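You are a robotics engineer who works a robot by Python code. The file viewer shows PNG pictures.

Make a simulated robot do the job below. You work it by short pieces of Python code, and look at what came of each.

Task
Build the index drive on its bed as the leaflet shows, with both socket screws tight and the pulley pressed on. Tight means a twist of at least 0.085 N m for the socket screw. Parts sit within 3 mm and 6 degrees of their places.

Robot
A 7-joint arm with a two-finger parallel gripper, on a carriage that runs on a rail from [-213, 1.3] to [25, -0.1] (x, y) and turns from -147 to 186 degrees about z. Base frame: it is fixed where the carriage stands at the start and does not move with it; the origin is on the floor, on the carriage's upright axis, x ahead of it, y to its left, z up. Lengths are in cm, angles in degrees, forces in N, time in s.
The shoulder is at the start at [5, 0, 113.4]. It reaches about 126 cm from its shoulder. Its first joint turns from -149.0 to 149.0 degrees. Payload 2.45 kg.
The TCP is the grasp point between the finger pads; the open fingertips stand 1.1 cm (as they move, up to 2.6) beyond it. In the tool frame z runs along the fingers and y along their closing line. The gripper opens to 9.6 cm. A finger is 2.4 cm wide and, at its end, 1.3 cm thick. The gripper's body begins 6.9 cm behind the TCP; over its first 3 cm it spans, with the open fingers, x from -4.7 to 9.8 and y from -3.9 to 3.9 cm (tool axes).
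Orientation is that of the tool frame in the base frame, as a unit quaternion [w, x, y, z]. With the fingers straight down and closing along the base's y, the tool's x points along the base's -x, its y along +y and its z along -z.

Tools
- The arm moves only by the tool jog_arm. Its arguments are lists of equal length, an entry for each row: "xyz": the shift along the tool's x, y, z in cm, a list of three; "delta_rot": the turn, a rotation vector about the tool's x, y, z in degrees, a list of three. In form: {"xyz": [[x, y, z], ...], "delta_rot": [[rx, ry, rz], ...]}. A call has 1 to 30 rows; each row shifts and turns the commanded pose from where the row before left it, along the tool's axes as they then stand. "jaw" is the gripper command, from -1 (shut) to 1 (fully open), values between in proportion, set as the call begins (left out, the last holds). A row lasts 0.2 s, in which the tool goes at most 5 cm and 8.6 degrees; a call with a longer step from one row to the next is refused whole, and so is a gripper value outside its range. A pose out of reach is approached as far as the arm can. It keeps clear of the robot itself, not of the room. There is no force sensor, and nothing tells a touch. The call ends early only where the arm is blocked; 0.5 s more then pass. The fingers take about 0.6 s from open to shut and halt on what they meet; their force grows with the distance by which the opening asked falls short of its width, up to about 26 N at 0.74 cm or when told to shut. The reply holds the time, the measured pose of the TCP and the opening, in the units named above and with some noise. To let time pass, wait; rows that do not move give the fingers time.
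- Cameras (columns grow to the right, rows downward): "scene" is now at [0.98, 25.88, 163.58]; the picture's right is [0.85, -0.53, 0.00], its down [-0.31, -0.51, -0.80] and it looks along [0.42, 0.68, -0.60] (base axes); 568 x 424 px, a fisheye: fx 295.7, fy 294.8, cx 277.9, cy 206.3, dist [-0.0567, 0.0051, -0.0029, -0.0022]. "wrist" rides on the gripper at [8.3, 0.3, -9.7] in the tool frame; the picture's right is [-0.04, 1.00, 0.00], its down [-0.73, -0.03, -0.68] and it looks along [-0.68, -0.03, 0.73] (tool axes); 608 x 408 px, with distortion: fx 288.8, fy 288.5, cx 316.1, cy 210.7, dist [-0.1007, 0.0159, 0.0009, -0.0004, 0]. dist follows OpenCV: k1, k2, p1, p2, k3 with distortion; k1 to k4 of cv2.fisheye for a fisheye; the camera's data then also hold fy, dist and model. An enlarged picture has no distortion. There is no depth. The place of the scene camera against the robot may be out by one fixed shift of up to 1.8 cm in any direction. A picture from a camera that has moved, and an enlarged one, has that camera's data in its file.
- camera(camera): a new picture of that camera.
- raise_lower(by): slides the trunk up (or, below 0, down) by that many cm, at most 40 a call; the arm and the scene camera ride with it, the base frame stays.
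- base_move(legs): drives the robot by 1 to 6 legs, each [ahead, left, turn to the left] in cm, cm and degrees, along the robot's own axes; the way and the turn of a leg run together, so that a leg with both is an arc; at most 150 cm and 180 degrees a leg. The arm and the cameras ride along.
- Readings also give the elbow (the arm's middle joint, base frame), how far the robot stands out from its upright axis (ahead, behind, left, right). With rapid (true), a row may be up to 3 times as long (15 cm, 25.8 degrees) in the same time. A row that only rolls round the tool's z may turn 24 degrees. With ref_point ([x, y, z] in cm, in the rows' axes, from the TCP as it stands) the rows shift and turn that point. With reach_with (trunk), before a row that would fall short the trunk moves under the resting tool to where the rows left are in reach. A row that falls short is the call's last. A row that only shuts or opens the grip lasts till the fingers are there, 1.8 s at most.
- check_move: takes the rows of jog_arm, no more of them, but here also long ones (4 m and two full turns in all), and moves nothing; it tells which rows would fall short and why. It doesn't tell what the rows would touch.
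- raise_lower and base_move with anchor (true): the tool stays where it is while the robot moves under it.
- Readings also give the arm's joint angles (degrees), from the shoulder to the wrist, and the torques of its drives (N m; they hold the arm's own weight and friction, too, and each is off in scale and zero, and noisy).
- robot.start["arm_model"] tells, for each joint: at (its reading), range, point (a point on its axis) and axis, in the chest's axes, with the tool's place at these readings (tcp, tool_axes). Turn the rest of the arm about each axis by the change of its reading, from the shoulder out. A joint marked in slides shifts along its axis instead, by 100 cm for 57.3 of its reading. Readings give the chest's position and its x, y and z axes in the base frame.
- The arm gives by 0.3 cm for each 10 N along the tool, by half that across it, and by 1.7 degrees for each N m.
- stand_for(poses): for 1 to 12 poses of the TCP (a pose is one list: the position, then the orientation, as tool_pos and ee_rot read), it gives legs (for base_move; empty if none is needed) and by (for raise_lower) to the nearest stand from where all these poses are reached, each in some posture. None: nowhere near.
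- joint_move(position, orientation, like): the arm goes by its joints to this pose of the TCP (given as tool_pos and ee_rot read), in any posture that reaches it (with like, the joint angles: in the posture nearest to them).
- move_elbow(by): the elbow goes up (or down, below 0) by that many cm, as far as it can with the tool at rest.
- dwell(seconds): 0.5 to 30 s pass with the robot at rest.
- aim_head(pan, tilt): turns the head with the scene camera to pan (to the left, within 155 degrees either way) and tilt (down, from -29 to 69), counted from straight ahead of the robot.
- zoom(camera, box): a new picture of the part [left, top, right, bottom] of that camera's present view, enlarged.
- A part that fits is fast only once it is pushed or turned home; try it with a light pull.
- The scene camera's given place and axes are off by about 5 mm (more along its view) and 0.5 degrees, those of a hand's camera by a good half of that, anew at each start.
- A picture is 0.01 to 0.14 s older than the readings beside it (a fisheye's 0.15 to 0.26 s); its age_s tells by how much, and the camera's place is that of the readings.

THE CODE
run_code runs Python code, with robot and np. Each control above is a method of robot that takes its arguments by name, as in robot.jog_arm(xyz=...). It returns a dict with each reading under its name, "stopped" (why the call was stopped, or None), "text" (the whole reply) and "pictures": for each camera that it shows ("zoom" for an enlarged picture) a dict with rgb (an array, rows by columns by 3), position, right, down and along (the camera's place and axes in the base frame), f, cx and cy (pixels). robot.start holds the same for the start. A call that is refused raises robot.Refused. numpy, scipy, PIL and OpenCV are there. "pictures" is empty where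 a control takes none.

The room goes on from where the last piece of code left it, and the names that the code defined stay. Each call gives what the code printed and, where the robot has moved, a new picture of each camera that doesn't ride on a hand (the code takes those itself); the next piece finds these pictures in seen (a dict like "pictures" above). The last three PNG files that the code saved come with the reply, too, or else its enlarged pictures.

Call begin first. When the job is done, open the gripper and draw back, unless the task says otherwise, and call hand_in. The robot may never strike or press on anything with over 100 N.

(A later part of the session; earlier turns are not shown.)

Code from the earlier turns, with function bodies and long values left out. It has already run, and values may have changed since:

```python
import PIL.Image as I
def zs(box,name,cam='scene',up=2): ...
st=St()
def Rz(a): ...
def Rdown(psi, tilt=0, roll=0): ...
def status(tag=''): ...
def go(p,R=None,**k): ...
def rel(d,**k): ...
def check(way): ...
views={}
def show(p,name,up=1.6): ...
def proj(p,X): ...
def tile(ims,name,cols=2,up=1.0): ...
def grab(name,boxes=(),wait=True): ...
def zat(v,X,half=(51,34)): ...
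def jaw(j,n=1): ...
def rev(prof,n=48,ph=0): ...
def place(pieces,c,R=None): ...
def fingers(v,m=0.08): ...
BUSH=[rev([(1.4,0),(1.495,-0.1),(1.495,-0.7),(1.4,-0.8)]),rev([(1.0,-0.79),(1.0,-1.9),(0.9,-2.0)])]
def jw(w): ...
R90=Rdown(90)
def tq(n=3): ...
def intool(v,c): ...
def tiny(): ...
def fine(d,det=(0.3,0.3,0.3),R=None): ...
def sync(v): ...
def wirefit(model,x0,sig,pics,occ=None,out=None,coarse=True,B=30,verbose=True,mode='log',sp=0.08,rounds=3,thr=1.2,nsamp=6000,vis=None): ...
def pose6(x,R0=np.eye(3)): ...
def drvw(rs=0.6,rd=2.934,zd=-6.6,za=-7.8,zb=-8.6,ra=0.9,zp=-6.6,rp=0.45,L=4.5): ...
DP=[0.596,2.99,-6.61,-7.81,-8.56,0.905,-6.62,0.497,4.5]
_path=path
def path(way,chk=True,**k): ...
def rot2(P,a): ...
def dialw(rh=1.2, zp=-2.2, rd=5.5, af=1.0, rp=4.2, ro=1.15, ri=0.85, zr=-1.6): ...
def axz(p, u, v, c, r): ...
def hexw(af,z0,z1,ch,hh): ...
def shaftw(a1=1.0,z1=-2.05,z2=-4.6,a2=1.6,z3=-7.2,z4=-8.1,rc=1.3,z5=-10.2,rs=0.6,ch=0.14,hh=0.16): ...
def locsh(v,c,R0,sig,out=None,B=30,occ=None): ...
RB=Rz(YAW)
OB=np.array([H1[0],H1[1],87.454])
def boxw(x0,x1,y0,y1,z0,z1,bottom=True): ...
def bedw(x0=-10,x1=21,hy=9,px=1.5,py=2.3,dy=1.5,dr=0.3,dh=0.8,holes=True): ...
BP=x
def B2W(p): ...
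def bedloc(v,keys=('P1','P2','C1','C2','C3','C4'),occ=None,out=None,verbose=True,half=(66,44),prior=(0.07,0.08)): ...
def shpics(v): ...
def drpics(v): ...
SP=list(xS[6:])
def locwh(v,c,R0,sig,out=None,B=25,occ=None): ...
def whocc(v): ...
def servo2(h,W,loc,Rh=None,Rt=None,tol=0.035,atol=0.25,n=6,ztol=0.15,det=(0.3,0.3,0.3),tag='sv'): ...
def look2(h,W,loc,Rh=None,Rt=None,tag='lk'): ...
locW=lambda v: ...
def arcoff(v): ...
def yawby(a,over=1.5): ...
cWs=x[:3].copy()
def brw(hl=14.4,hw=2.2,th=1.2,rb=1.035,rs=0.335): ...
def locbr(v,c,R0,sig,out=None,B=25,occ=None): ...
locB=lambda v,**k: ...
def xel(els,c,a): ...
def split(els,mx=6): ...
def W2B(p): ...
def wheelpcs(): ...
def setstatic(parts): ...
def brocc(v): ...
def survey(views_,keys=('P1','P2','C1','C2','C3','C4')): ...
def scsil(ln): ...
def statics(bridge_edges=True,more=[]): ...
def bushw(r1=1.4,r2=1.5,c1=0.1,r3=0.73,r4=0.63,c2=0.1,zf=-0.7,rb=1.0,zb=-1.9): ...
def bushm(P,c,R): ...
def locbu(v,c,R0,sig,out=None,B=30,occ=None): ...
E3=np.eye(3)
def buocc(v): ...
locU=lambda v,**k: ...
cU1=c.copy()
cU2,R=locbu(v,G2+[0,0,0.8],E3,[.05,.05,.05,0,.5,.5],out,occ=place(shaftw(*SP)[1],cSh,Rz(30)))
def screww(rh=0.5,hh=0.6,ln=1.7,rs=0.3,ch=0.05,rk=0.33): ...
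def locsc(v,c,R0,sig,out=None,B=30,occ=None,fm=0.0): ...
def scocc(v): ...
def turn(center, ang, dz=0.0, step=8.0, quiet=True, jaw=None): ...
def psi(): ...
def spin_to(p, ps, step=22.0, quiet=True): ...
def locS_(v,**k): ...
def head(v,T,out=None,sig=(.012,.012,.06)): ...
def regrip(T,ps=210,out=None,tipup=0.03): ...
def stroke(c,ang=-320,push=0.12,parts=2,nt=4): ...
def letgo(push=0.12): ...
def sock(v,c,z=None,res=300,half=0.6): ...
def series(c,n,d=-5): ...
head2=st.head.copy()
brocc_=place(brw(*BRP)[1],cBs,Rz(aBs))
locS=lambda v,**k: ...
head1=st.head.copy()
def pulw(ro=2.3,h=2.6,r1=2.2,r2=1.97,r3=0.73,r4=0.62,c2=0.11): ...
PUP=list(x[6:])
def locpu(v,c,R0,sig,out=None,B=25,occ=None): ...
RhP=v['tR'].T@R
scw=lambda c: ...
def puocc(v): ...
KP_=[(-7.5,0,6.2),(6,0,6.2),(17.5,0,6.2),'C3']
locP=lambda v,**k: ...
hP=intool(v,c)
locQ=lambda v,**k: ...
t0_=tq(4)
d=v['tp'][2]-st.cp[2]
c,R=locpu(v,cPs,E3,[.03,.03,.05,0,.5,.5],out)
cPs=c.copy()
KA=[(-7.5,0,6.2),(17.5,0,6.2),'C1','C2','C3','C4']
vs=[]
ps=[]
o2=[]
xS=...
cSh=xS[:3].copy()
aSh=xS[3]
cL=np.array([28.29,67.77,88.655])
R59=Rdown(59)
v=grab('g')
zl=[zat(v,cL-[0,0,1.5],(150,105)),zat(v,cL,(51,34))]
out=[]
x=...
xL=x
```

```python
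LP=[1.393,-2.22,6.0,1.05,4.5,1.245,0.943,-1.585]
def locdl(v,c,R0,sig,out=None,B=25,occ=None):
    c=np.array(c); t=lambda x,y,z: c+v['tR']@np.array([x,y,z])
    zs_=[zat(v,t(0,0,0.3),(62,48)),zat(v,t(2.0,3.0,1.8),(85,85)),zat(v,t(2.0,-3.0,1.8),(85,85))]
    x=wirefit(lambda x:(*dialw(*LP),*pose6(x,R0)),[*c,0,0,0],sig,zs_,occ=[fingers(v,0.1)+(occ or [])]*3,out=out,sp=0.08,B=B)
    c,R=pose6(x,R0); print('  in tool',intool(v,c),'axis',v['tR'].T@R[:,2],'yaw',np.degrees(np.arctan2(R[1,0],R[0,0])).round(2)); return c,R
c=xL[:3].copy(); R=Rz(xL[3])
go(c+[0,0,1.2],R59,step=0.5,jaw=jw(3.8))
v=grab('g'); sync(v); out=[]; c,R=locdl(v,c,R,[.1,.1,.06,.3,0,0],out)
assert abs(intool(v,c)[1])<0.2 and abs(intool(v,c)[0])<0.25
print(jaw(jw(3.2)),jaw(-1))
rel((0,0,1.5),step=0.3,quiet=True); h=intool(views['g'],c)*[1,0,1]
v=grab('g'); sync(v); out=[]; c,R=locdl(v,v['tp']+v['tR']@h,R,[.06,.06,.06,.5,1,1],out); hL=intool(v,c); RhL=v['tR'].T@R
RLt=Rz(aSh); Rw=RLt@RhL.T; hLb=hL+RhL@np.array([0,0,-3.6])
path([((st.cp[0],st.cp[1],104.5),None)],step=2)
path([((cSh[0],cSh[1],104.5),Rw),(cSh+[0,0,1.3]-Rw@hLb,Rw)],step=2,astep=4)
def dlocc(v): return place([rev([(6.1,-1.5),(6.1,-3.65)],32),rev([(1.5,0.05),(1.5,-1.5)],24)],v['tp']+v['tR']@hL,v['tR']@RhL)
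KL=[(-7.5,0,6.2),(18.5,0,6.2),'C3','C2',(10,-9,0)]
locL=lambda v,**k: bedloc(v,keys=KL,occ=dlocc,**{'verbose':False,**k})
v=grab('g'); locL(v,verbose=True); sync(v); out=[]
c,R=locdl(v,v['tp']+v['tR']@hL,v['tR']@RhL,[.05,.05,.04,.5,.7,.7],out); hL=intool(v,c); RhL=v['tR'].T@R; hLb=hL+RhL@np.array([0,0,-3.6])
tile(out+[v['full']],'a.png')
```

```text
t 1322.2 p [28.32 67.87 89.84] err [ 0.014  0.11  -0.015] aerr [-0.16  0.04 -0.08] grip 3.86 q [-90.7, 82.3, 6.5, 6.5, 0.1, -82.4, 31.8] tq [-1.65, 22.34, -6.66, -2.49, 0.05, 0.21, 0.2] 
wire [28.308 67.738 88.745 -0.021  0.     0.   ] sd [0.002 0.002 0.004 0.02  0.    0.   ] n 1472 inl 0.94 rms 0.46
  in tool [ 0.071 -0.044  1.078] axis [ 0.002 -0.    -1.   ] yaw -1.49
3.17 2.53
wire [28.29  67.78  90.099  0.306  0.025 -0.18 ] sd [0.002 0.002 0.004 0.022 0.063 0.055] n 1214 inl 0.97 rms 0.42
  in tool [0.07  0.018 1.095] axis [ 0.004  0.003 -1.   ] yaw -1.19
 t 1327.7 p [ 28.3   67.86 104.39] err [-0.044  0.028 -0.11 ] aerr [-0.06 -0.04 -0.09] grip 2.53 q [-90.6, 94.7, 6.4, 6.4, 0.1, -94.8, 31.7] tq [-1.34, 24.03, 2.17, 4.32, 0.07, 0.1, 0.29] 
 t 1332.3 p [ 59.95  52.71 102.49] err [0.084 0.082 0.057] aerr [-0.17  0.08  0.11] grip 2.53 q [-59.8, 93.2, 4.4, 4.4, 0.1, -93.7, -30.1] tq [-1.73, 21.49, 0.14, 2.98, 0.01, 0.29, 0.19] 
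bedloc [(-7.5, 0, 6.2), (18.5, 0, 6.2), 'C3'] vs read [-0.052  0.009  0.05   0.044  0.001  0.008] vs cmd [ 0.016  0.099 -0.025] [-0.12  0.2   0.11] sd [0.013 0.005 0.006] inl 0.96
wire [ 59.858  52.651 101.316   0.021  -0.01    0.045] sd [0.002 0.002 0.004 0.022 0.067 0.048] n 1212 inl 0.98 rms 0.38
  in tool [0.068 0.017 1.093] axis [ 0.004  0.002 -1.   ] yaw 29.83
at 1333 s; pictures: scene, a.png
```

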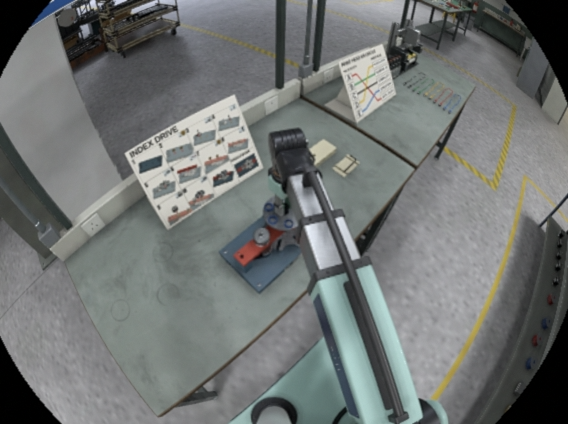

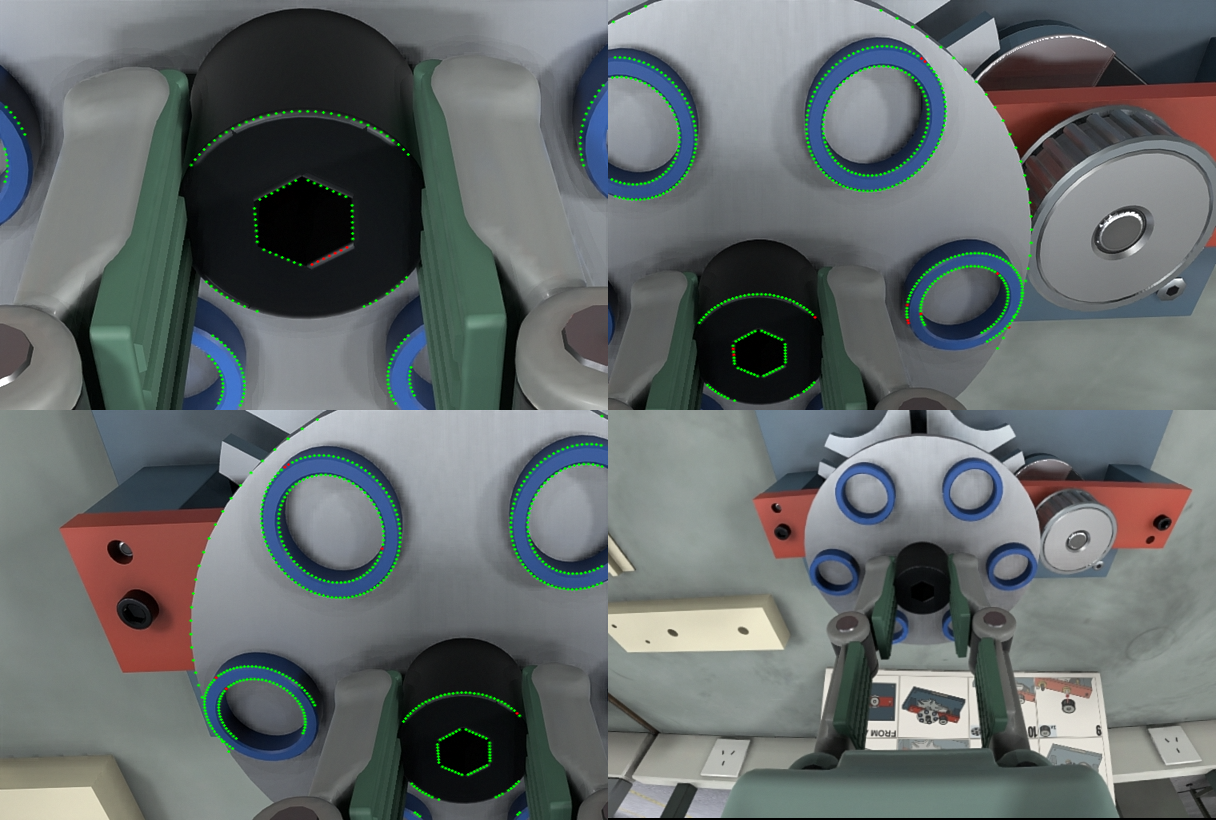

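```python
KL=[(-7.5,0,6.2),(18.5,0,6.2),'C3']
v,e,ea=servo2(hLb,cSh+[0,0,0.3],locL,RhL,RLt,tol=0.03,atol=(0.4,0.4,0.7),n=8,det=(0.25,0.25,0.3))
t0_=tq(); print(t0_)
assert np.linalg.norm(e[:2])<0.06
rel((0,0,-0.9),step=0.1,quiet=True); print(tq()); v,e,ea=look2(hLb,cSh-[0,0,1.95],locL,RhL,RLt)
if abs(v['tp'][2]-v['cp'][2])<0.14:
    rel((0,0,e[2]+0.25),step=0.1,quiet=True); print(tq()); v,e,ea=look2(hLb,cSh-[0,0,1.95],locL,RhL,RLt)
    if abs(v['tp'][2]-v['cp'][2])<0.14:
        rel((0,0,-0.55),step=0.1,quiet=True); print(tq()); v,e,ea=look2(hLb,cSh-[0,0,1.95],locL,RhL,RLt)
out=[]; c,R=locdl(v,v['tp']+v['tR']@hL,v['tR']@RhL,[.05,.05,.06,.5,.7,.7],out); print(c,c-cSh,R[:,2])
tile([out[0],v['full']],'a.png')
```

```text
servo err [ 0.005 -0.092 -0.984] ang [ 0.14 -0.25 -0.13] sd [0.013 0.005 0.006]
 servo err [ 0.034 -0.064 -0.129] ang [ 0.11 -0.22 -0.12] sd [0.012 0.005 0.006]
 servo err [-0.022 -0.108 -0.005] ang [-0.24  0.12 -0.12] sd [0.012 0.005 0.006]
 servo err [-0.038 -0.01  -0.028] ang [-0.22  0.09 -0.14] sd [0.012 0.005 0.006]
 servo err [-0.023  0.014 -0.021] ang [0.32 0.13 0.22] sd [0.012 0.005 0.006]
[-1.243 21.49  -0.383  2.543  0.037  0.153  0.203]
[-1.237 21.7   -0.363  2.867  0.     0.25   0.233]
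 target - part [-0.019 -0.02  -1.392] ang [0.33 0.12 0.23] actual-cmd [-0.004  0.035  0.022] tq [-1.23, 21.57, -0.53, 2.51, 0.05, 0.27, 0.22] grip 2.53
[-0.757 21.98  -1.373  1.487  0.043  0.133  0.243]
 target - part [-0.004  0.006 -0.137] ang [0.3  0.13 0.23] actual-cmd [-0.019  0.006 -0.091] tq [-1.28, 21.75, -2.29, 2.09, 0.07, 0.15, 0.25] grip 2.53
[-1.623 15.583 -2.337  1.047 -0.027  0.03   0.21 ]
 target - part [-0.003  0.004 -0.012] ang [0.06 0.13 0.24] actual-cmd [-0.021 -0.011  0.334] tq [-0.75, 15.67, -2.47, 1.65, -0.01, 0.03, 0.28] grip 2.53
wire [59.839 52.55  98.102  0.031  0.065  0.012] sd [0.002 0.002 0.004 0.022 0.067 0.048] n 1216 inl 0.98 rms 0.38
  in tool [0.071 0.017 1.09 ] axis [ 0.005  0.002 -1.   ] yaw 29.48
[59.839 52.55  98.102] [-0.005 -0.003  1.664] [-0.002 -0.     1.   ]
at 1356 s; pictures: scene, a.png
```

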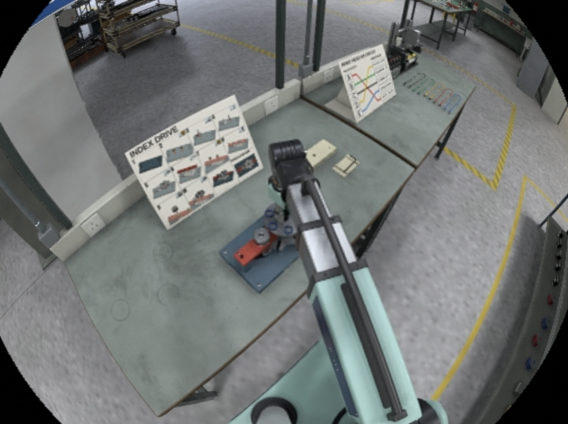

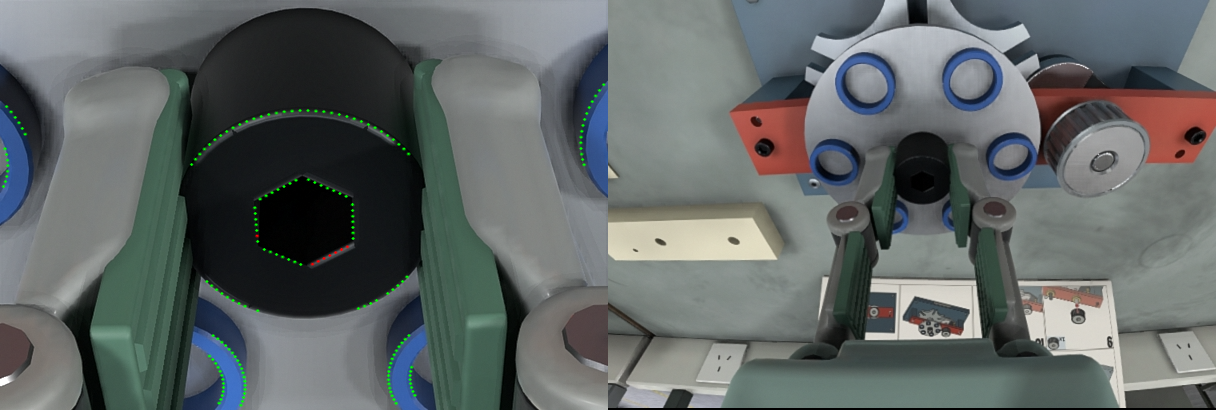

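```python
cLs=c.copy()
rel((0,0,0.25),quiet=True); jaw(jw(3.4)); jaw(jw(4.2)); rel((0,0,2),step=0.5,quiet=True); rel((0,0,5),step=2,quiet=True); jaw(1)
statics(more=[(([],BUSH),cU1,0),(([],BUSH),cU2,0),scw(head1),scw(head2),(([],[rev([(2.4,0.05),(2.4,-2.45)],24)]),cPs,0),(([],[rev([(6.05,-1.5),(6.05,-3.2)],32),rev([(1.45,0.05),(1.45,-1.5)],24)]),cLs,0)])
v=grab('g'); sync(v)
go((56,52,108),Rdown(90,-8))
v=grab('fin1'); bedloc(v,KA); sync(v); out=[]
zt_=zat(v,B2W((5.5,0,6)),(215,130))
x=wirefit(lambda x:(*dialw(*LP),*pose6(x)),[*cLs,29.5,0,0],[.05,.05,.05,.5,.5,.5],[zat(v,cLs-[0,0,1.5],(120,90))],occ=[fingers(v)],out=out,B=15)
show(np.rot90(zt_['rgb'],2),'a.png',1.8)
way=[((57,40,106),Rdown(90,15)),((58,41,99),Rdown(90,42))]
print(check(way))
```

```text
t 1362.5 p [ 56.21  52.05 108.05] err [0.21 0.05 0.05] aerr [-0.28  0.01  0.16] grip 9.54 q [-64.0, 98.1, 4.6, 4.6, -3.8, -105.6, -26.9] tq [-0.74, 20.16, 4.13, 5.37, 0.04, -0.15, 0.09] 
bedloc [(-7.5, 0, 6.2), (17.5, 0, 6.2), 'C1', 'C2', 'C3', 'C4'] vs read [-0.084  0.018 -0.018 -0.079 -0.053  0.075] vs cmd [ 0.102 -0.015 -0.013] [-0.42  0.08  0.23] sd [0.012 0.007 0.004] inl 1.00
wire [59.848 52.546 98.102 29.48  -0.046 -0.053] sd [0.004 0.004 0.012 0.038 0.105 0.101] n 1345 inl 0.97 rms 0.40
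would fall short: row 1, 2 (row 1: joint 3, 4 at its end (1 is at the shoulder); short by 1.6 cm and 3.0 degrees; the last pose is in reach with the trunk moved by -35.0 cm; with reach_with the robot looks for a place from which the rows are in reach)
at 1363 s; pictures: scene, a.png
```

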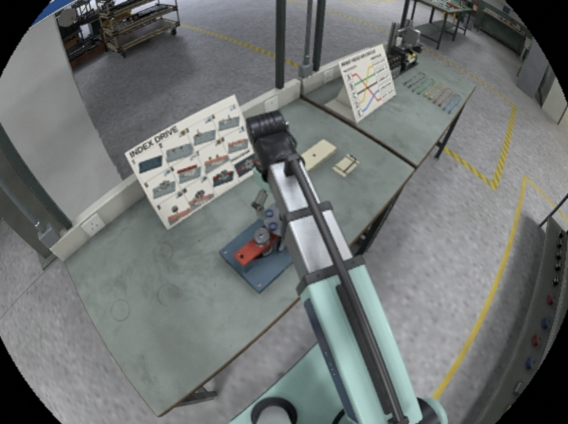

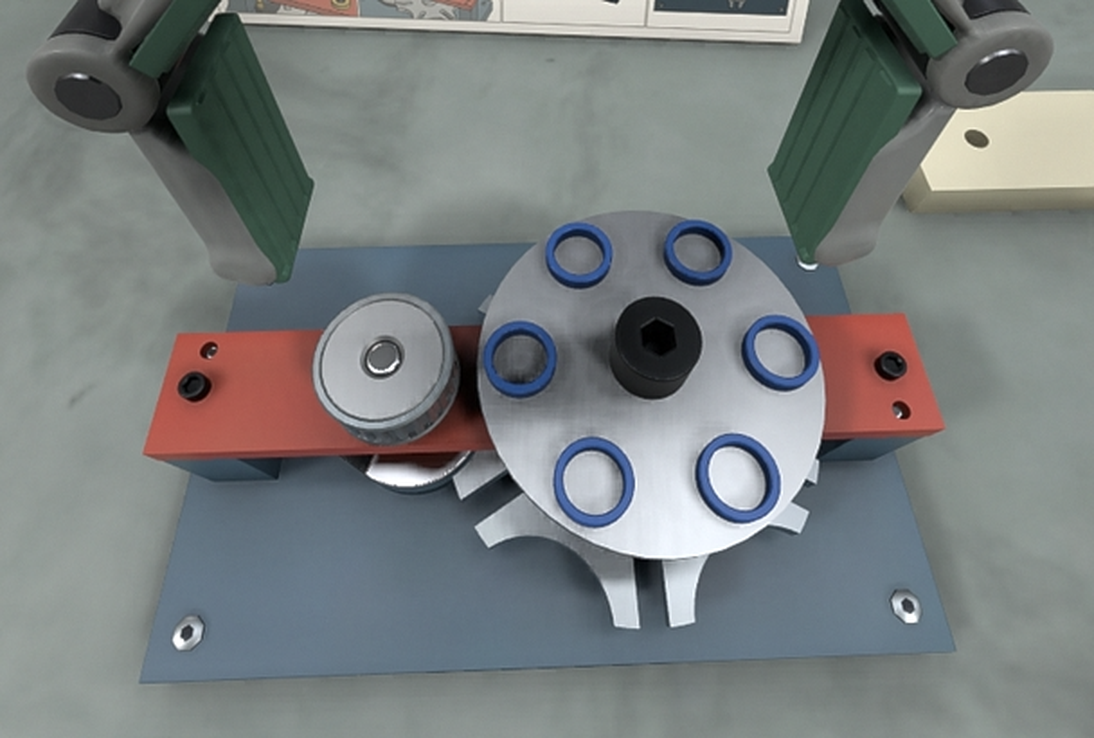

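```python
way=[((70,42,106),Rdown(105,8)),((69,37,98),Rdown(115,42))]
print(check(way)); path(way,step=2.5)
v=grab('fin2'); sync(v)
za=zat(v,B2W((5.5,0,4.5)),(160,85)); zb=zat(v,B2W((18.5,0,6.3)),(51,34)); zc=zat(v,B2W((-5,0,5.5)),(51,34))
show(np.rot90(za['rgb'],2),'a.png',2.0); tile([np.rot90(zc['rgb'],2),np.rot90(zb['rgb'],2)],'b.png')
```

```text
every row is in reach
 t 1366.3 p [68.98 37.02 97.94] err [-0.02  0.02 -0.06] aerr [ 0.33  0.13 -0.31] grip 9.54 q [-27.5, 82.5, 1.7, 1.7, 42.7, -82.3, -92.8] tq [-1.37, 17.32, -7.43, -3.2, 0.88, 0.25, 0.19]
at 1367 s; pictures: scene, a.png, b.png
```

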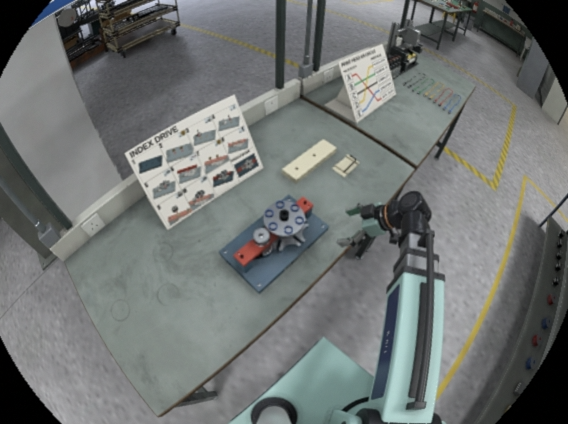

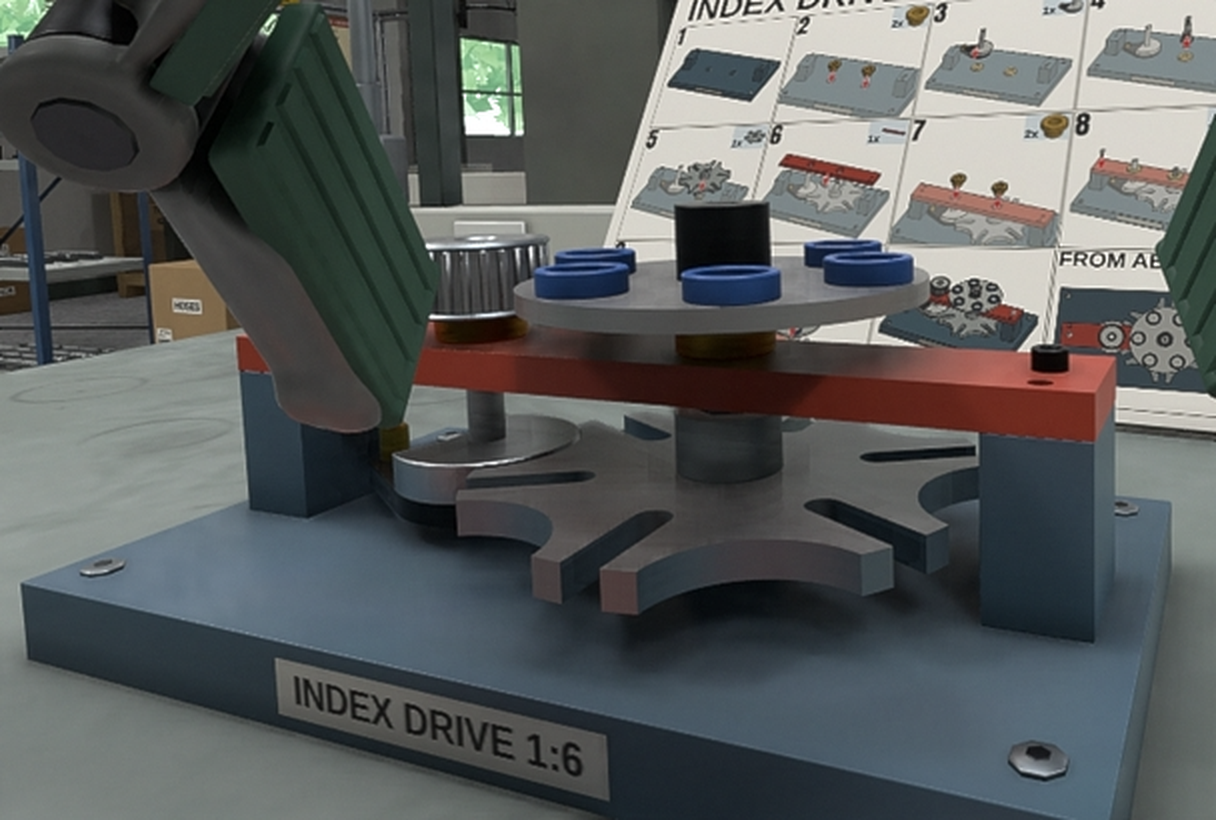

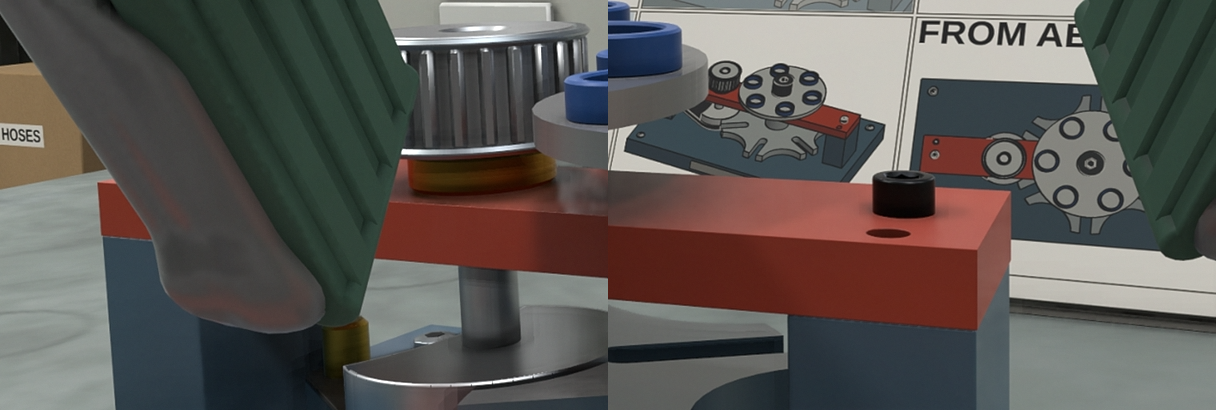

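```python
go((67,36,98),Rdown(130,42),step=1.5)
v=grab('fin3'); bedloc(v,[(-7.5,0,4),(18.5,0,4),'C1','C2']); sync(v); out=[]
zc=zat(v,B2W((-6.5,0,6)),(51,34)); zd=zat(v,B2W((-1.5,0,2.2)),(51,34))
occ=fingers(v)+place(wheelpcs(),cWs,Rz(30.26))+brocc_+place(bedw(*BP)[1],OB,RB)
x=wirefit(lambda x:(*drvw(*DP),*pose6(x)),[50.8,52.58,96.856,179.7,0,0],[.04,.04,.08,2,0,0],[zd],occ=[occ],out=out,sp=0.08,B=20)
tile([np.rot90(zc['rgb'],2),np.rot90(out[0],2)],'a.png',up=1.2)
path([((76,30,108),Rdown(90,10)),((86,8,116),Rdown(30))],jaw=1)
r=robot.aim_head(pan=52,tilt=50); S=r['pictures'].get('scene') or robot.camera(camera='scene')['pictures']['scene']
u,w=proj(S,(72,60,88))[0]; zs([u-125,w-95,u+125,w+95],'b.png',up=1.5)
```

```text
t 1367.8 p [67.2  35.99 98.09] err [ 0.2  -0.01  0.09] aerr [ 0.24 -0.13  0.23] grip 9.54 q [-27.9, 83.0, 2.2, 2.2, 41.0, -92.7, -104.0] tq [-0.57, 16.91, -7.71, -1.61, 1.01, -0.09, 0.16] 
bedloc [(-7.5, 0, 4), (18.5, 0, 4), 'C1', 'C2'] vs read [-0.06   0.093 -0.08  -0.13  -0.02   0.078] vs cmd [0.071 0.083 0.074] [ 0.1  -0.1   0.41] sd [0.005 0.007 0.007] inl 0.97
wire [ 50.799  52.549  96.871 174.938   0.      0.   ] sd [0.021 0.023 0.01  0.112 0.    0.   ] n 408 inl 0.89 rms 0.63
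 t 1372.1 p [ 85.96   7.83 116.02] err [-0.04 -0.17  0.02] aerr [ 0.05  0.25 -0.09] grip 9.54 q [-7.9, 106.5, 4.0, 4.0, 0.0, -106.7, -21.9] tq [-1.32, 19.0, 10.12, 10.78, 0.03, 0.02, 0.21] 
1.88 times; it has an f, cx and cy of its own
at 1373 s; pictures: scene, a.png, b.png
```

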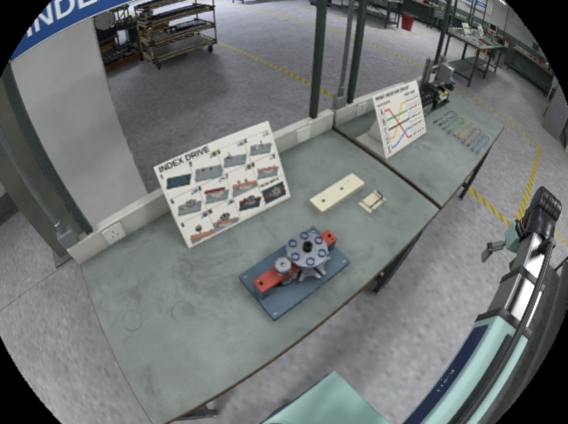

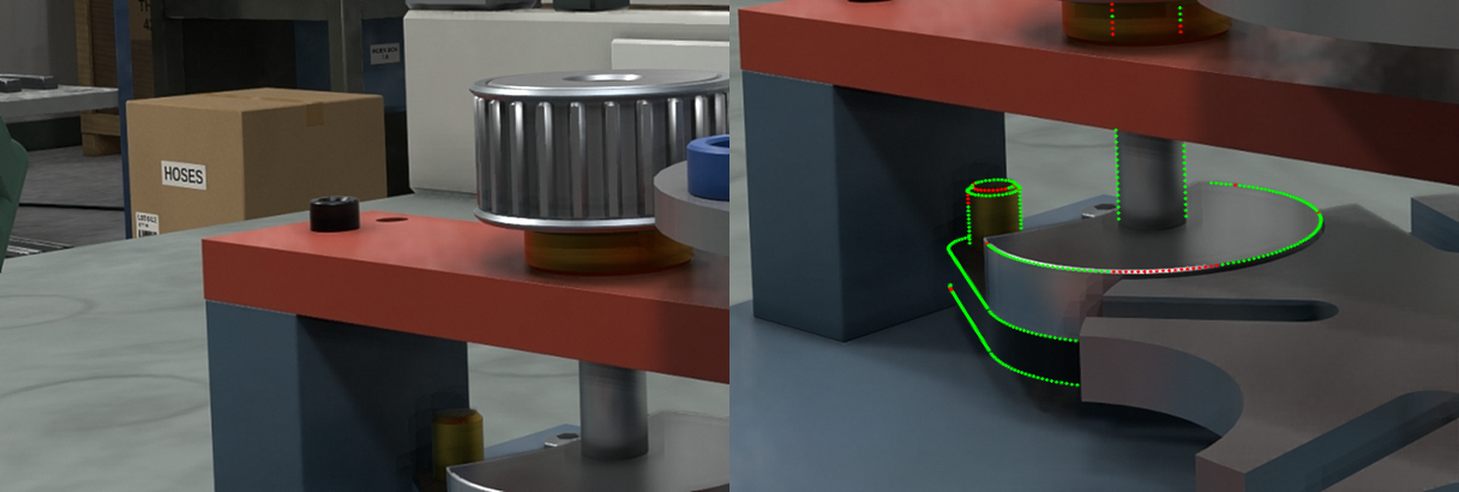

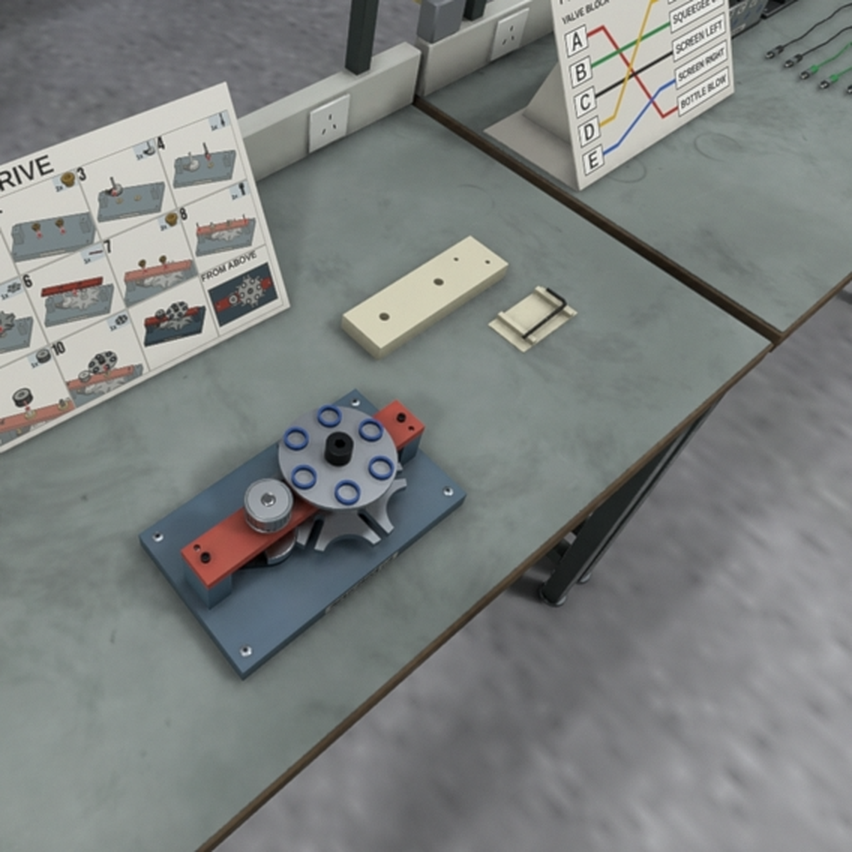

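```python
print(st.cp, st.cR)
print(cPs, cWs)
status()
tiny()
```

```text
[ 86.   8. 116.] [[-0.866 -0.5   -0.   ]
 [-0.5    0.866 -0.   ]
 [ 0.     0.    -1.   ]]
[50.77  52.569 96.959] [59.838 52.581 91.873]
 t 1372.1 p [ 85.96   7.83 116.02] err [-0.04 -0.17  0.02] aerr [ 0.05  0.25 -0.09] grip 9.54 q [-7.9, 106.5, 4.0, 4.0, 0.0, -106.7, -21.9] tq [-1.32, 19.0, 10.12, 10.78, 0.03, 0.02, 0.21]
at 1373 s; pictures: t.png
```

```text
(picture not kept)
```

```python
print('PUP',PUP)
path([((70,36,114),Rdown(10)),((50.78,52.57,108),Rdown(0))],jaw=jw(6.0))
go((50.78,52.57,103.5),Rdown(0),step=2)
status()
v=grab('pa'); bedloc(v,KP_) 
out=[]
c,R=locpu(v,cPs,np.eye(3),[.1,.1,.05,2,.3,.3],out)
print(c)
I.fromarray(v['full']['rgb']).save('b.png')
tile(out,'a.png')
```

```text
PUP [np.float64(2.3327121717401225), np.float64(2.4002207010534864), np.float64(2.270431726585513), np.float64(1.9884256763136605), np.float64(0.730692672887345), np.float64(0.6373995531913447), np.float64(0.13790301410779962)]
 t 1376.8 p [ 50.83  52.48 107.81] err [ 0.05 -0.09 -0.19] aerr [-0.46 -0.34  0.  ] grip 5.99 q [-67.8, 98.9, 3.4, 3.4, -0.4, -99.1, 67.8] tq [-1.37, 17.82, 4.36, 5.09, 0.13, 0.34, 0.24] 
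 t 1377.9 p [ 50.76  52.56 103.31] err [-0.02 -0.01 -0.19] aerr [-0.23 -0.11 -0.  ] grip 5.99 q [-67.7, 94.3, 3.2, 3.2, -0.2, -94.6, 67.8] tq [-1.31, 18.33, 1.33, 3.59, 0.03, 0.24, 0.17] 
 t 1377.9 p [ 50.76  52.56 103.31] err [-0.02 -0.01 -0.19] aerr [-0.23 -0.11 -0.  ] grip 5.99 q [-67.7, 94.3, 3.2, 3.2, -0.2, -94.6, 67.8] tq [-1.31, 18.33, 1.33, 3.59, 0.03, 0.24, 0.17] 
bedloc [(6, 0, 6.2), (17.5, 0, 6.2)] vs read [ 0.013 -0.012  0.016 -0.004 -0.     0.021] vs cmd [ 0.01  -0.105 -0.141] [-0.26 -0.13  0.05] sd [0.052 0.017 0.038] inl 0.97
wire [50.742 52.589 96.963  0.    -0.005  0.151] sd [0.005 0.002 0.011 2.    0.131 0.104] n 555 inl 0.89 rms 0.65
  in tool [0.063 0.153 6.395] axis [-0.005 -0.004 -1.   ]
[50.742 52.589 96.963]
at 1378 s; pictures: scene, b.png, a.png
```

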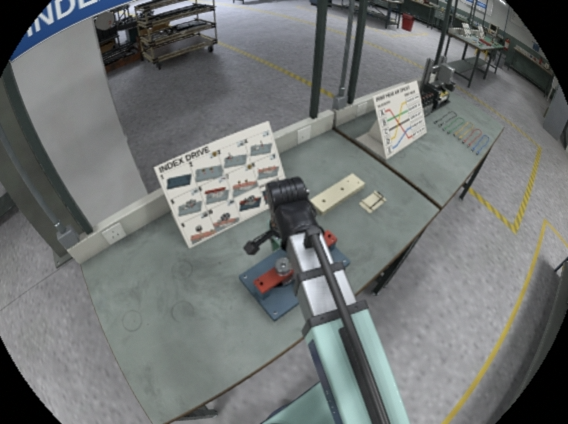

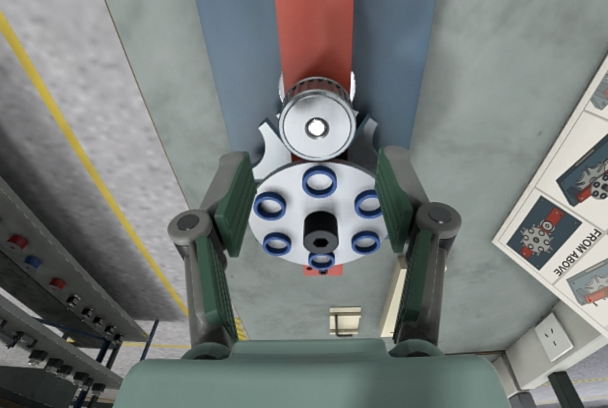

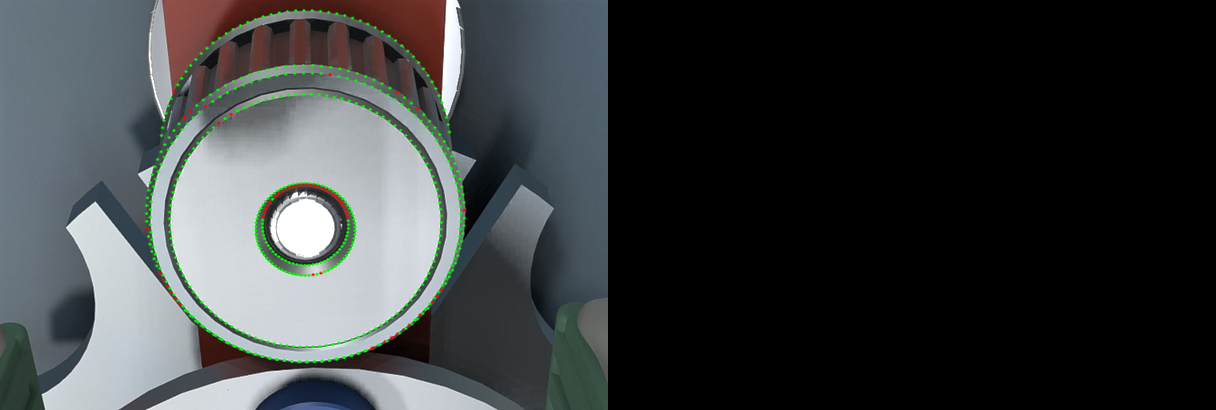

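```python
go((50.74,52.66,99.6),Rdown(0),step=1.2)
go((50.74,52.66,97.9),Rdown(0),step=0.6)
v=grab('pb'); bedloc(v,KP_) 
out=[]
c,R=locpu(v,cPs,np.eye(3),[.1,.1,.05,2,.3,.3],out)
print(c, v['tp'])
I.fromarray(v['full']['rgb']).save('b.png')
tile(out,'a.png')
```

```text
t 1379.6 p [50.86 52.57 99.41] err [ 0.12 -0.09 -0.19] aerr [-0.23 -0.11 -0.  ] grip 5.99 q [-67.7, 90.5, 3.2, 3.2, -0.2, -90.7, 67.8] tq [-0.76, 17.85, -2.43, 1.55, -0.03, 0.22, 0.18] 
 t 1380.6 p [50.65 52.5  97.79] err [-0.09 -0.16 -0.11] aerr [-0.23 -0.11 -0.  ] grip 5.99 q [-67.7, 88.7, 3.2, 3.2, -0.2, -88.9, 67.8] tq [-1.38, 18.79, -2.88, 0.65, 0.09, 0.28, 0.19] 
Traceback (most recent call last):
  File "code121", line 3, in <module>
    v=grab('pb'); bedloc(v,KP_)
                  ~~~~~~^^^^^^^
  File "code57", line 17, in bedloc
    x=wirefit(model,np.zeros(6),[prior[0]]*3+[prior[1]]*3,pics,occ=[oc]*len(pics),out=out,sp=0.12,B=20,verbose=False,nsamp=2500,rounds=2)
  File "code41", line 54, in wirefit
    J=np.vstack(Js); Gp=np.vstack(Gs); n=len(J); ar=np.arange(n); sg=sig[fr]; mu=(x0-x)[fr]
ValueError: need at least one array to concatenate
at 1381 s; pictures: scene, 3434_zoom.png, 3435_zoom.png
```

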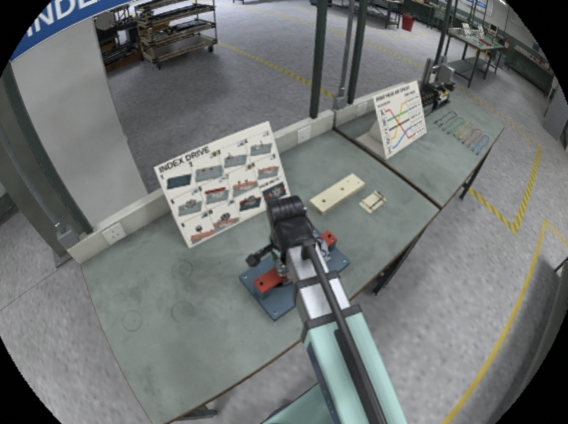

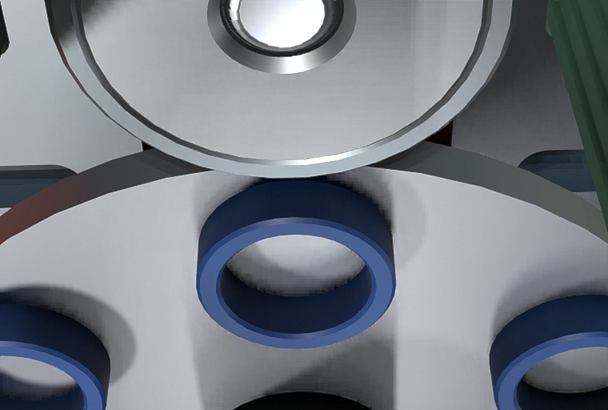

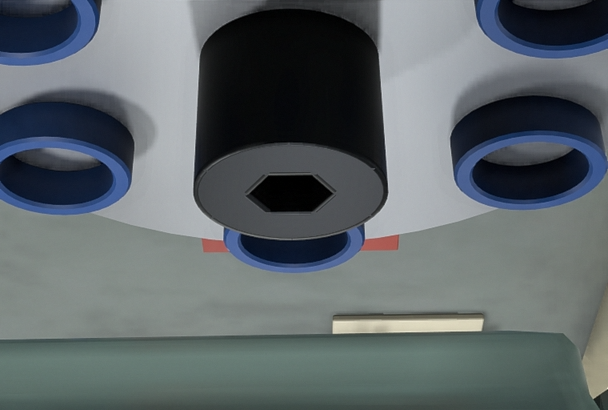

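```python
v=grab('pb')
out=[]
c,R=locpu(v,cPs,np.eye(3),[.25,.25,.25,2,.5,.5],out)
print(c, v['tp'])
I.fromarray(v['full']['rgb']).save('b.png')
tile(out,'a.png')
```

```text
wire [50.696 52.534 96.94   0.     0.065  0.15 ] sd [0.006 0.002 0.008 2.    0.128 0.102] n 555 inl 0.92 rms 0.65
  in tool [0.051 0.125 0.804] axis [-0.005 -0.004 -1.   ]
[50.696 52.534 96.94 ] [50.744 52.412 97.744]
at 1382 s; pictures: scene, b.png, a.png
```

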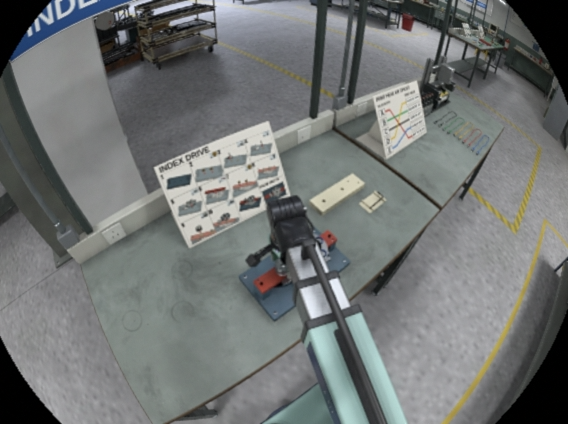

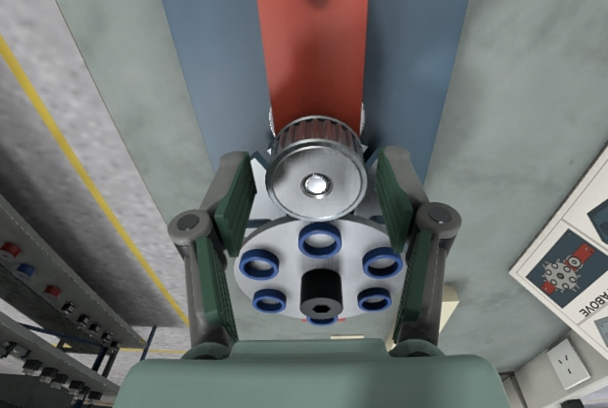

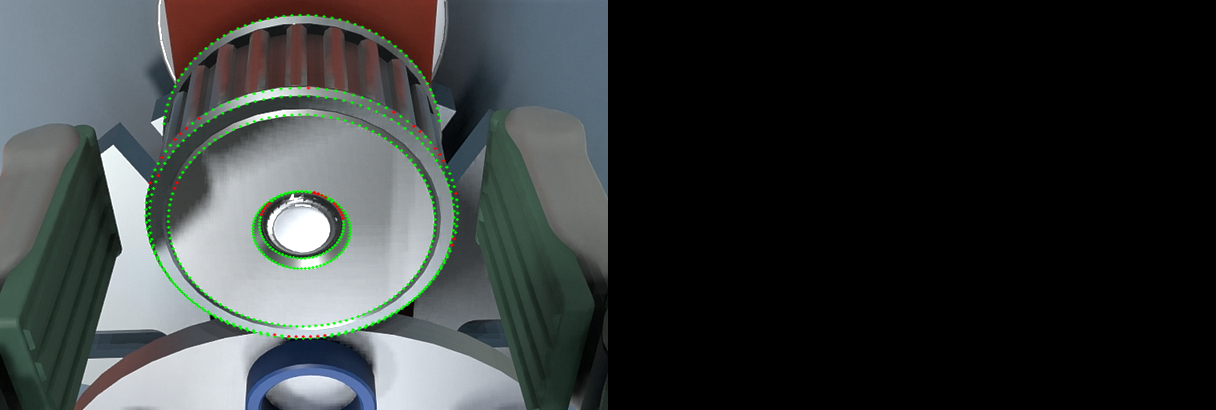

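```python
fine((-0.05,0.125,0.0),det=(0.2,0.15,0.2))
v=grab('pc'); out=[]
c,R=locpu(v,cPs,np.eye(3),[.25,.25,.25,2,.5,.5],out)
e=intool(v,c); print('e',e)
assert abs(e[0])<0.15 and abs(e[1])<0.09
print(jaw(jw(5.1),2))
print(jaw(jw(4.3),3))
v=grab('pd')
c,R=locpu(v,cPs,np.eye(3),[.25,.25,.25,2,.5,.5],out)
status('gripped')
q0=st.last['joint angles'][6]
turn(st.cp[:2],4.8,step=2.4)
status('turned')
v2=grab('pe')
c2,R2=locpu(v2,cPs,np.eye(3),[.25,.25,.25,2,.5,.5],out)
print(jaw(jw(6.0),3))
tile(out,'a.png')
```

```text
wire [50.767 52.59  96.975  0.     0.036  0.168] sd [0.006 0.002 0.008 2.    0.128 0.102] n 555 inl 0.93 rms 0.68
  in tool [ 0.023 -0.026  0.818] axis [-0.005 -0.004 -1.   ]
e [ 0.023 -0.026  0.818]
5.1
4.57
wire [50.768 52.61  96.974  0.001 -0.141  0.144] sd [0.006 0.002 0.008 2.    0.128 0.103] n 541 inl 0.93 rms 0.71
  in tool [0.022 0.01  0.829] axis [-0.005 -0.001 -1.   ]
gripped t 1386.3 p [50.8  52.63 97.79] err [ 0.11  -0.155 -0.11 ] aerr [-0.23 -0.11 -0.  ] grip 4.57 q [-67.8, 88.8, 3.2, 3.2, -0.2, -89.0, 67.9] tq [-0.79, 18.53, -1.03, 1.01, 0.17, 0.41, 0.25] 
turned t 1387.1 p [50.77 52.69 97.8 ] err [ 0.08  -0.095 -0.1  ] aerr [-0.22 -0.12 -0.33] grip 4.57 q [-67.9, 88.8, 3.2, 3.2, -0.3, -88.9, 63.6] tq [-3.34, 18.57, -3.07, 0.85, 0.36, 0.07, 0.14] 
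wire [50.732 52.703 96.957  0.001 -0.062  0.018] sd [0.006 0.002 0.008 2.    0.13  0.104] n 539 inl 0.91 rms 0.68
  in tool [0.017 0.011 0.836] axis [-0.004 -0.002 -1.   ]
6.05
at 1389 s; pictures: scene, a.png
```

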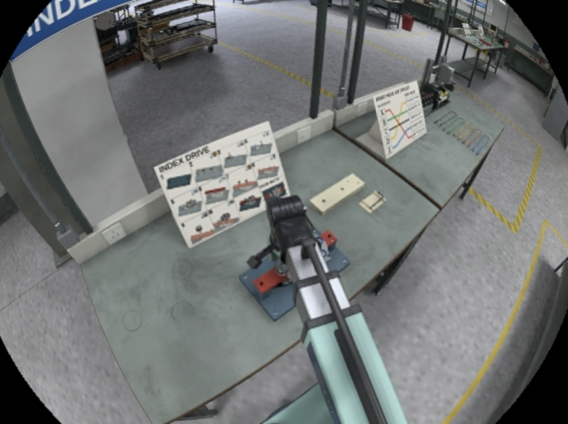

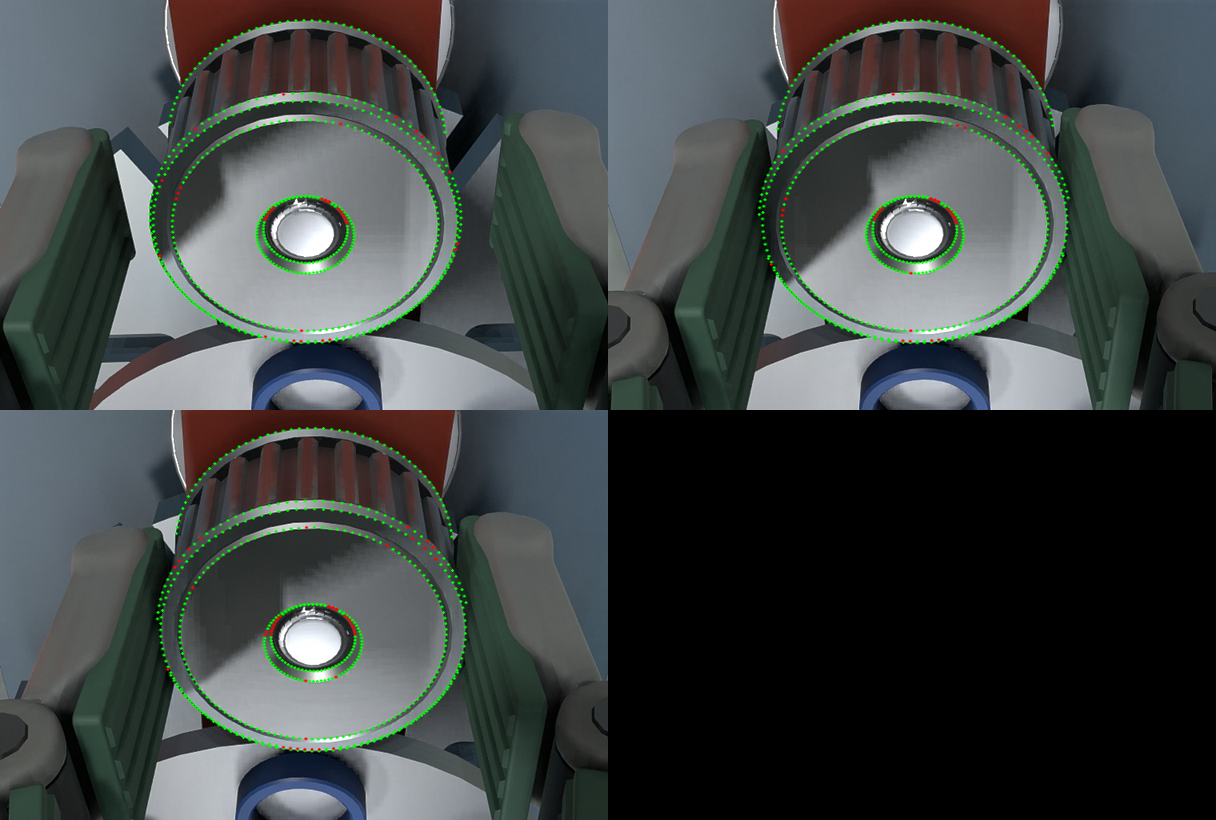

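```python
rel((0,0,3),step=1.0)
rel((0,0,6),step=2.0)
path([((60,46,110),Rdown(55)),((70,42,106),Rdown(105,8))],jaw=1)
go((67,36,98),Rdown(130,42))
v=grab('pf'); bedloc(v,[(-7.5,0,4),(18.5,0,4),'C1','C2'])
out=[]
zd=zat(v,B2W((-1.5,0,2.2)),(51,34)); occ=fingers(v)+place(wheelpcs(),cWs,Rz(30.26))+brocc_+place(bedw(*BP)[1],OB,RB)
x=wirefit(lambda x:(*drvw(*DP),*pose6(x)),[50.8,52.58,96.856,178.5,0,0],[.04,.04,.08,2,0,0],[zd],occ=[occ],out=out,sp=0.08,B=20)
print(x)
I.fromarray(v['full']['rgb']).save('b.png')
tile(out,'a.png')
```

```text
t 1389.7 p [ 50.79  52.67 100.8 ] err [ 0.1   -0.115 -0.1  ] aerr [ 0.11  0.12 -0.33] grip 6.05 q [-67.7, 91.7, 3.2, 3.2, 0.1, -91.7, 63.3] tq [-1.15, 19.02, -0.24, 2.68, 0.13, 0.14, 0.27] 
 t 1390.8 p [ 50.82  52.65 106.72] err [ 0.13  -0.135 -0.18 ] aerr [-0.    0.11 -0.33] grip 6.05 q [-67.7, 97.7, 3.3, 3.3, 0.1, -97.8, 63.4] tq [-0.97, 19.45, 3.64, 4.73, 0.05, 0.03, 0.19] 
 t 1394.5 p [ 70.12  41.85 106.02] err [ 0.12 -0.15  0.02] aerr [0.26 0.03 0.15] grip 9.59 q [-43.1, 96.7, 3.3, 3.3, 7.2, -92.8, -61.3] tq [-1.51, 19.08, 2.87, 5.69, 0.26, 0.39, 0.13] 
 t 1396.2 p [67.07 36.01 97.97] err [ 0.07  0.01 -0.03] aerr [ 0.36 -0.09 -0.22] grip 9.59 q [-27.7, 82.9, 2.2, 2.2, 41.2, -92.5, -103.8] tq [-0.53, 17.52, -5.94, -2.73, 0.97, -0.1, 0.29] 
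bedloc [(-7.5, 0, 4), (18.5, 0, 4), 'C1', 'C2'] vs read [-0.109 -0.002  0.069 -0.161  0.036  0.178] vs cmd [ 0.018 -0.032  0.024] [ 0.02  0.02 -0.09] sd [0.005 0.007 0.007] inl 0.97
wire [ 50.823  52.58   96.884 179.308   0.      0.   ] sd [0.021 0.023 0.01  0.126 0.    0.   ] n 404 inl 0.89 rms 0.66
[ 50.823  52.58   96.884 179.308   0.      0.   ]
at 1397 s; pictures: scene, b.png, a.png
```

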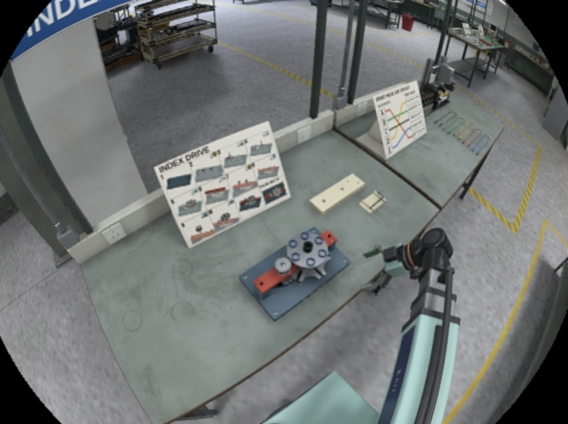

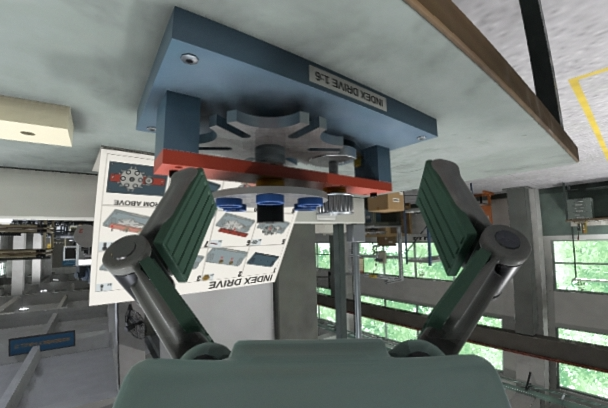

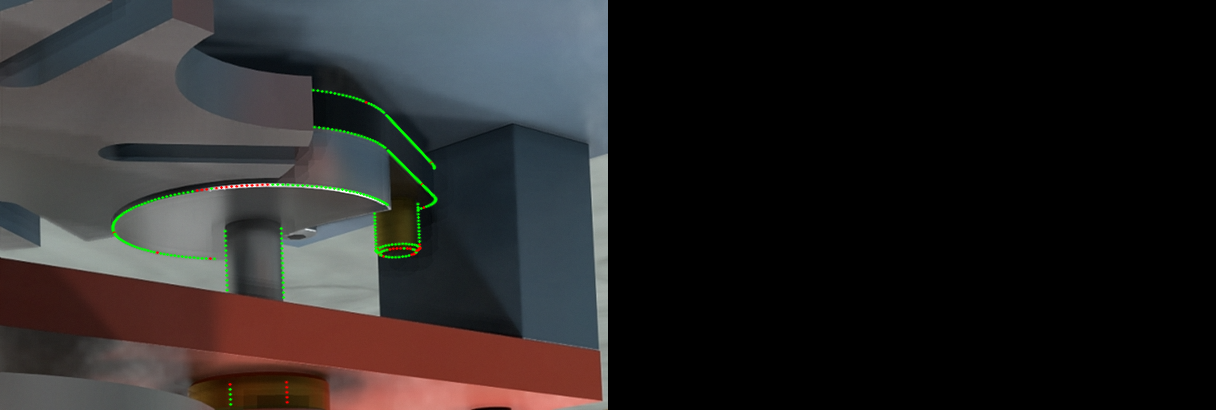

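```python
path([((76,30,108),Rdown(90,10)),((86,8,116),Rdown(30))],jaw=1)
robot.dwell(seconds=2)
z1=robot.zoom(camera='scene',box=[150,115,300,255])['pictures']['zoom']['rgb']
z2=robot.zoom(camera='scene',box=[232,215,362,325])['pictures']['zoom']['rgb']
z3=robot.zoom(camera='scene',box=[300,160,400,230])['pictures']['zoom']['rgb']
I.fromarray(z1).resize((z1.shape[1]*2,z1.shape[0]*2),I.LANCZOS).save('a.png')
I.fromarray(z2).resize((z2.shape[1]*2,z2.shape[0]*2),I.LANCZOS).save('b.png')
I.fromarray(z3).save('c.png')
```

```text
t 1400.7 p [ 86.04   7.73 115.95] err [ 0.04 -0.27 -0.05] aerr [ 0.19  0.17 -0.09] grip 9.59 q [-7.8, 106.5, 4.0, 4.0, 0.1, -106.6, -22.0] tq [-1.69, 19.41, 9.36, 10.17, -0.02, 0.14, 0.31]
at 1403 s; pictures: scene, a.png, b.png, c.png
```

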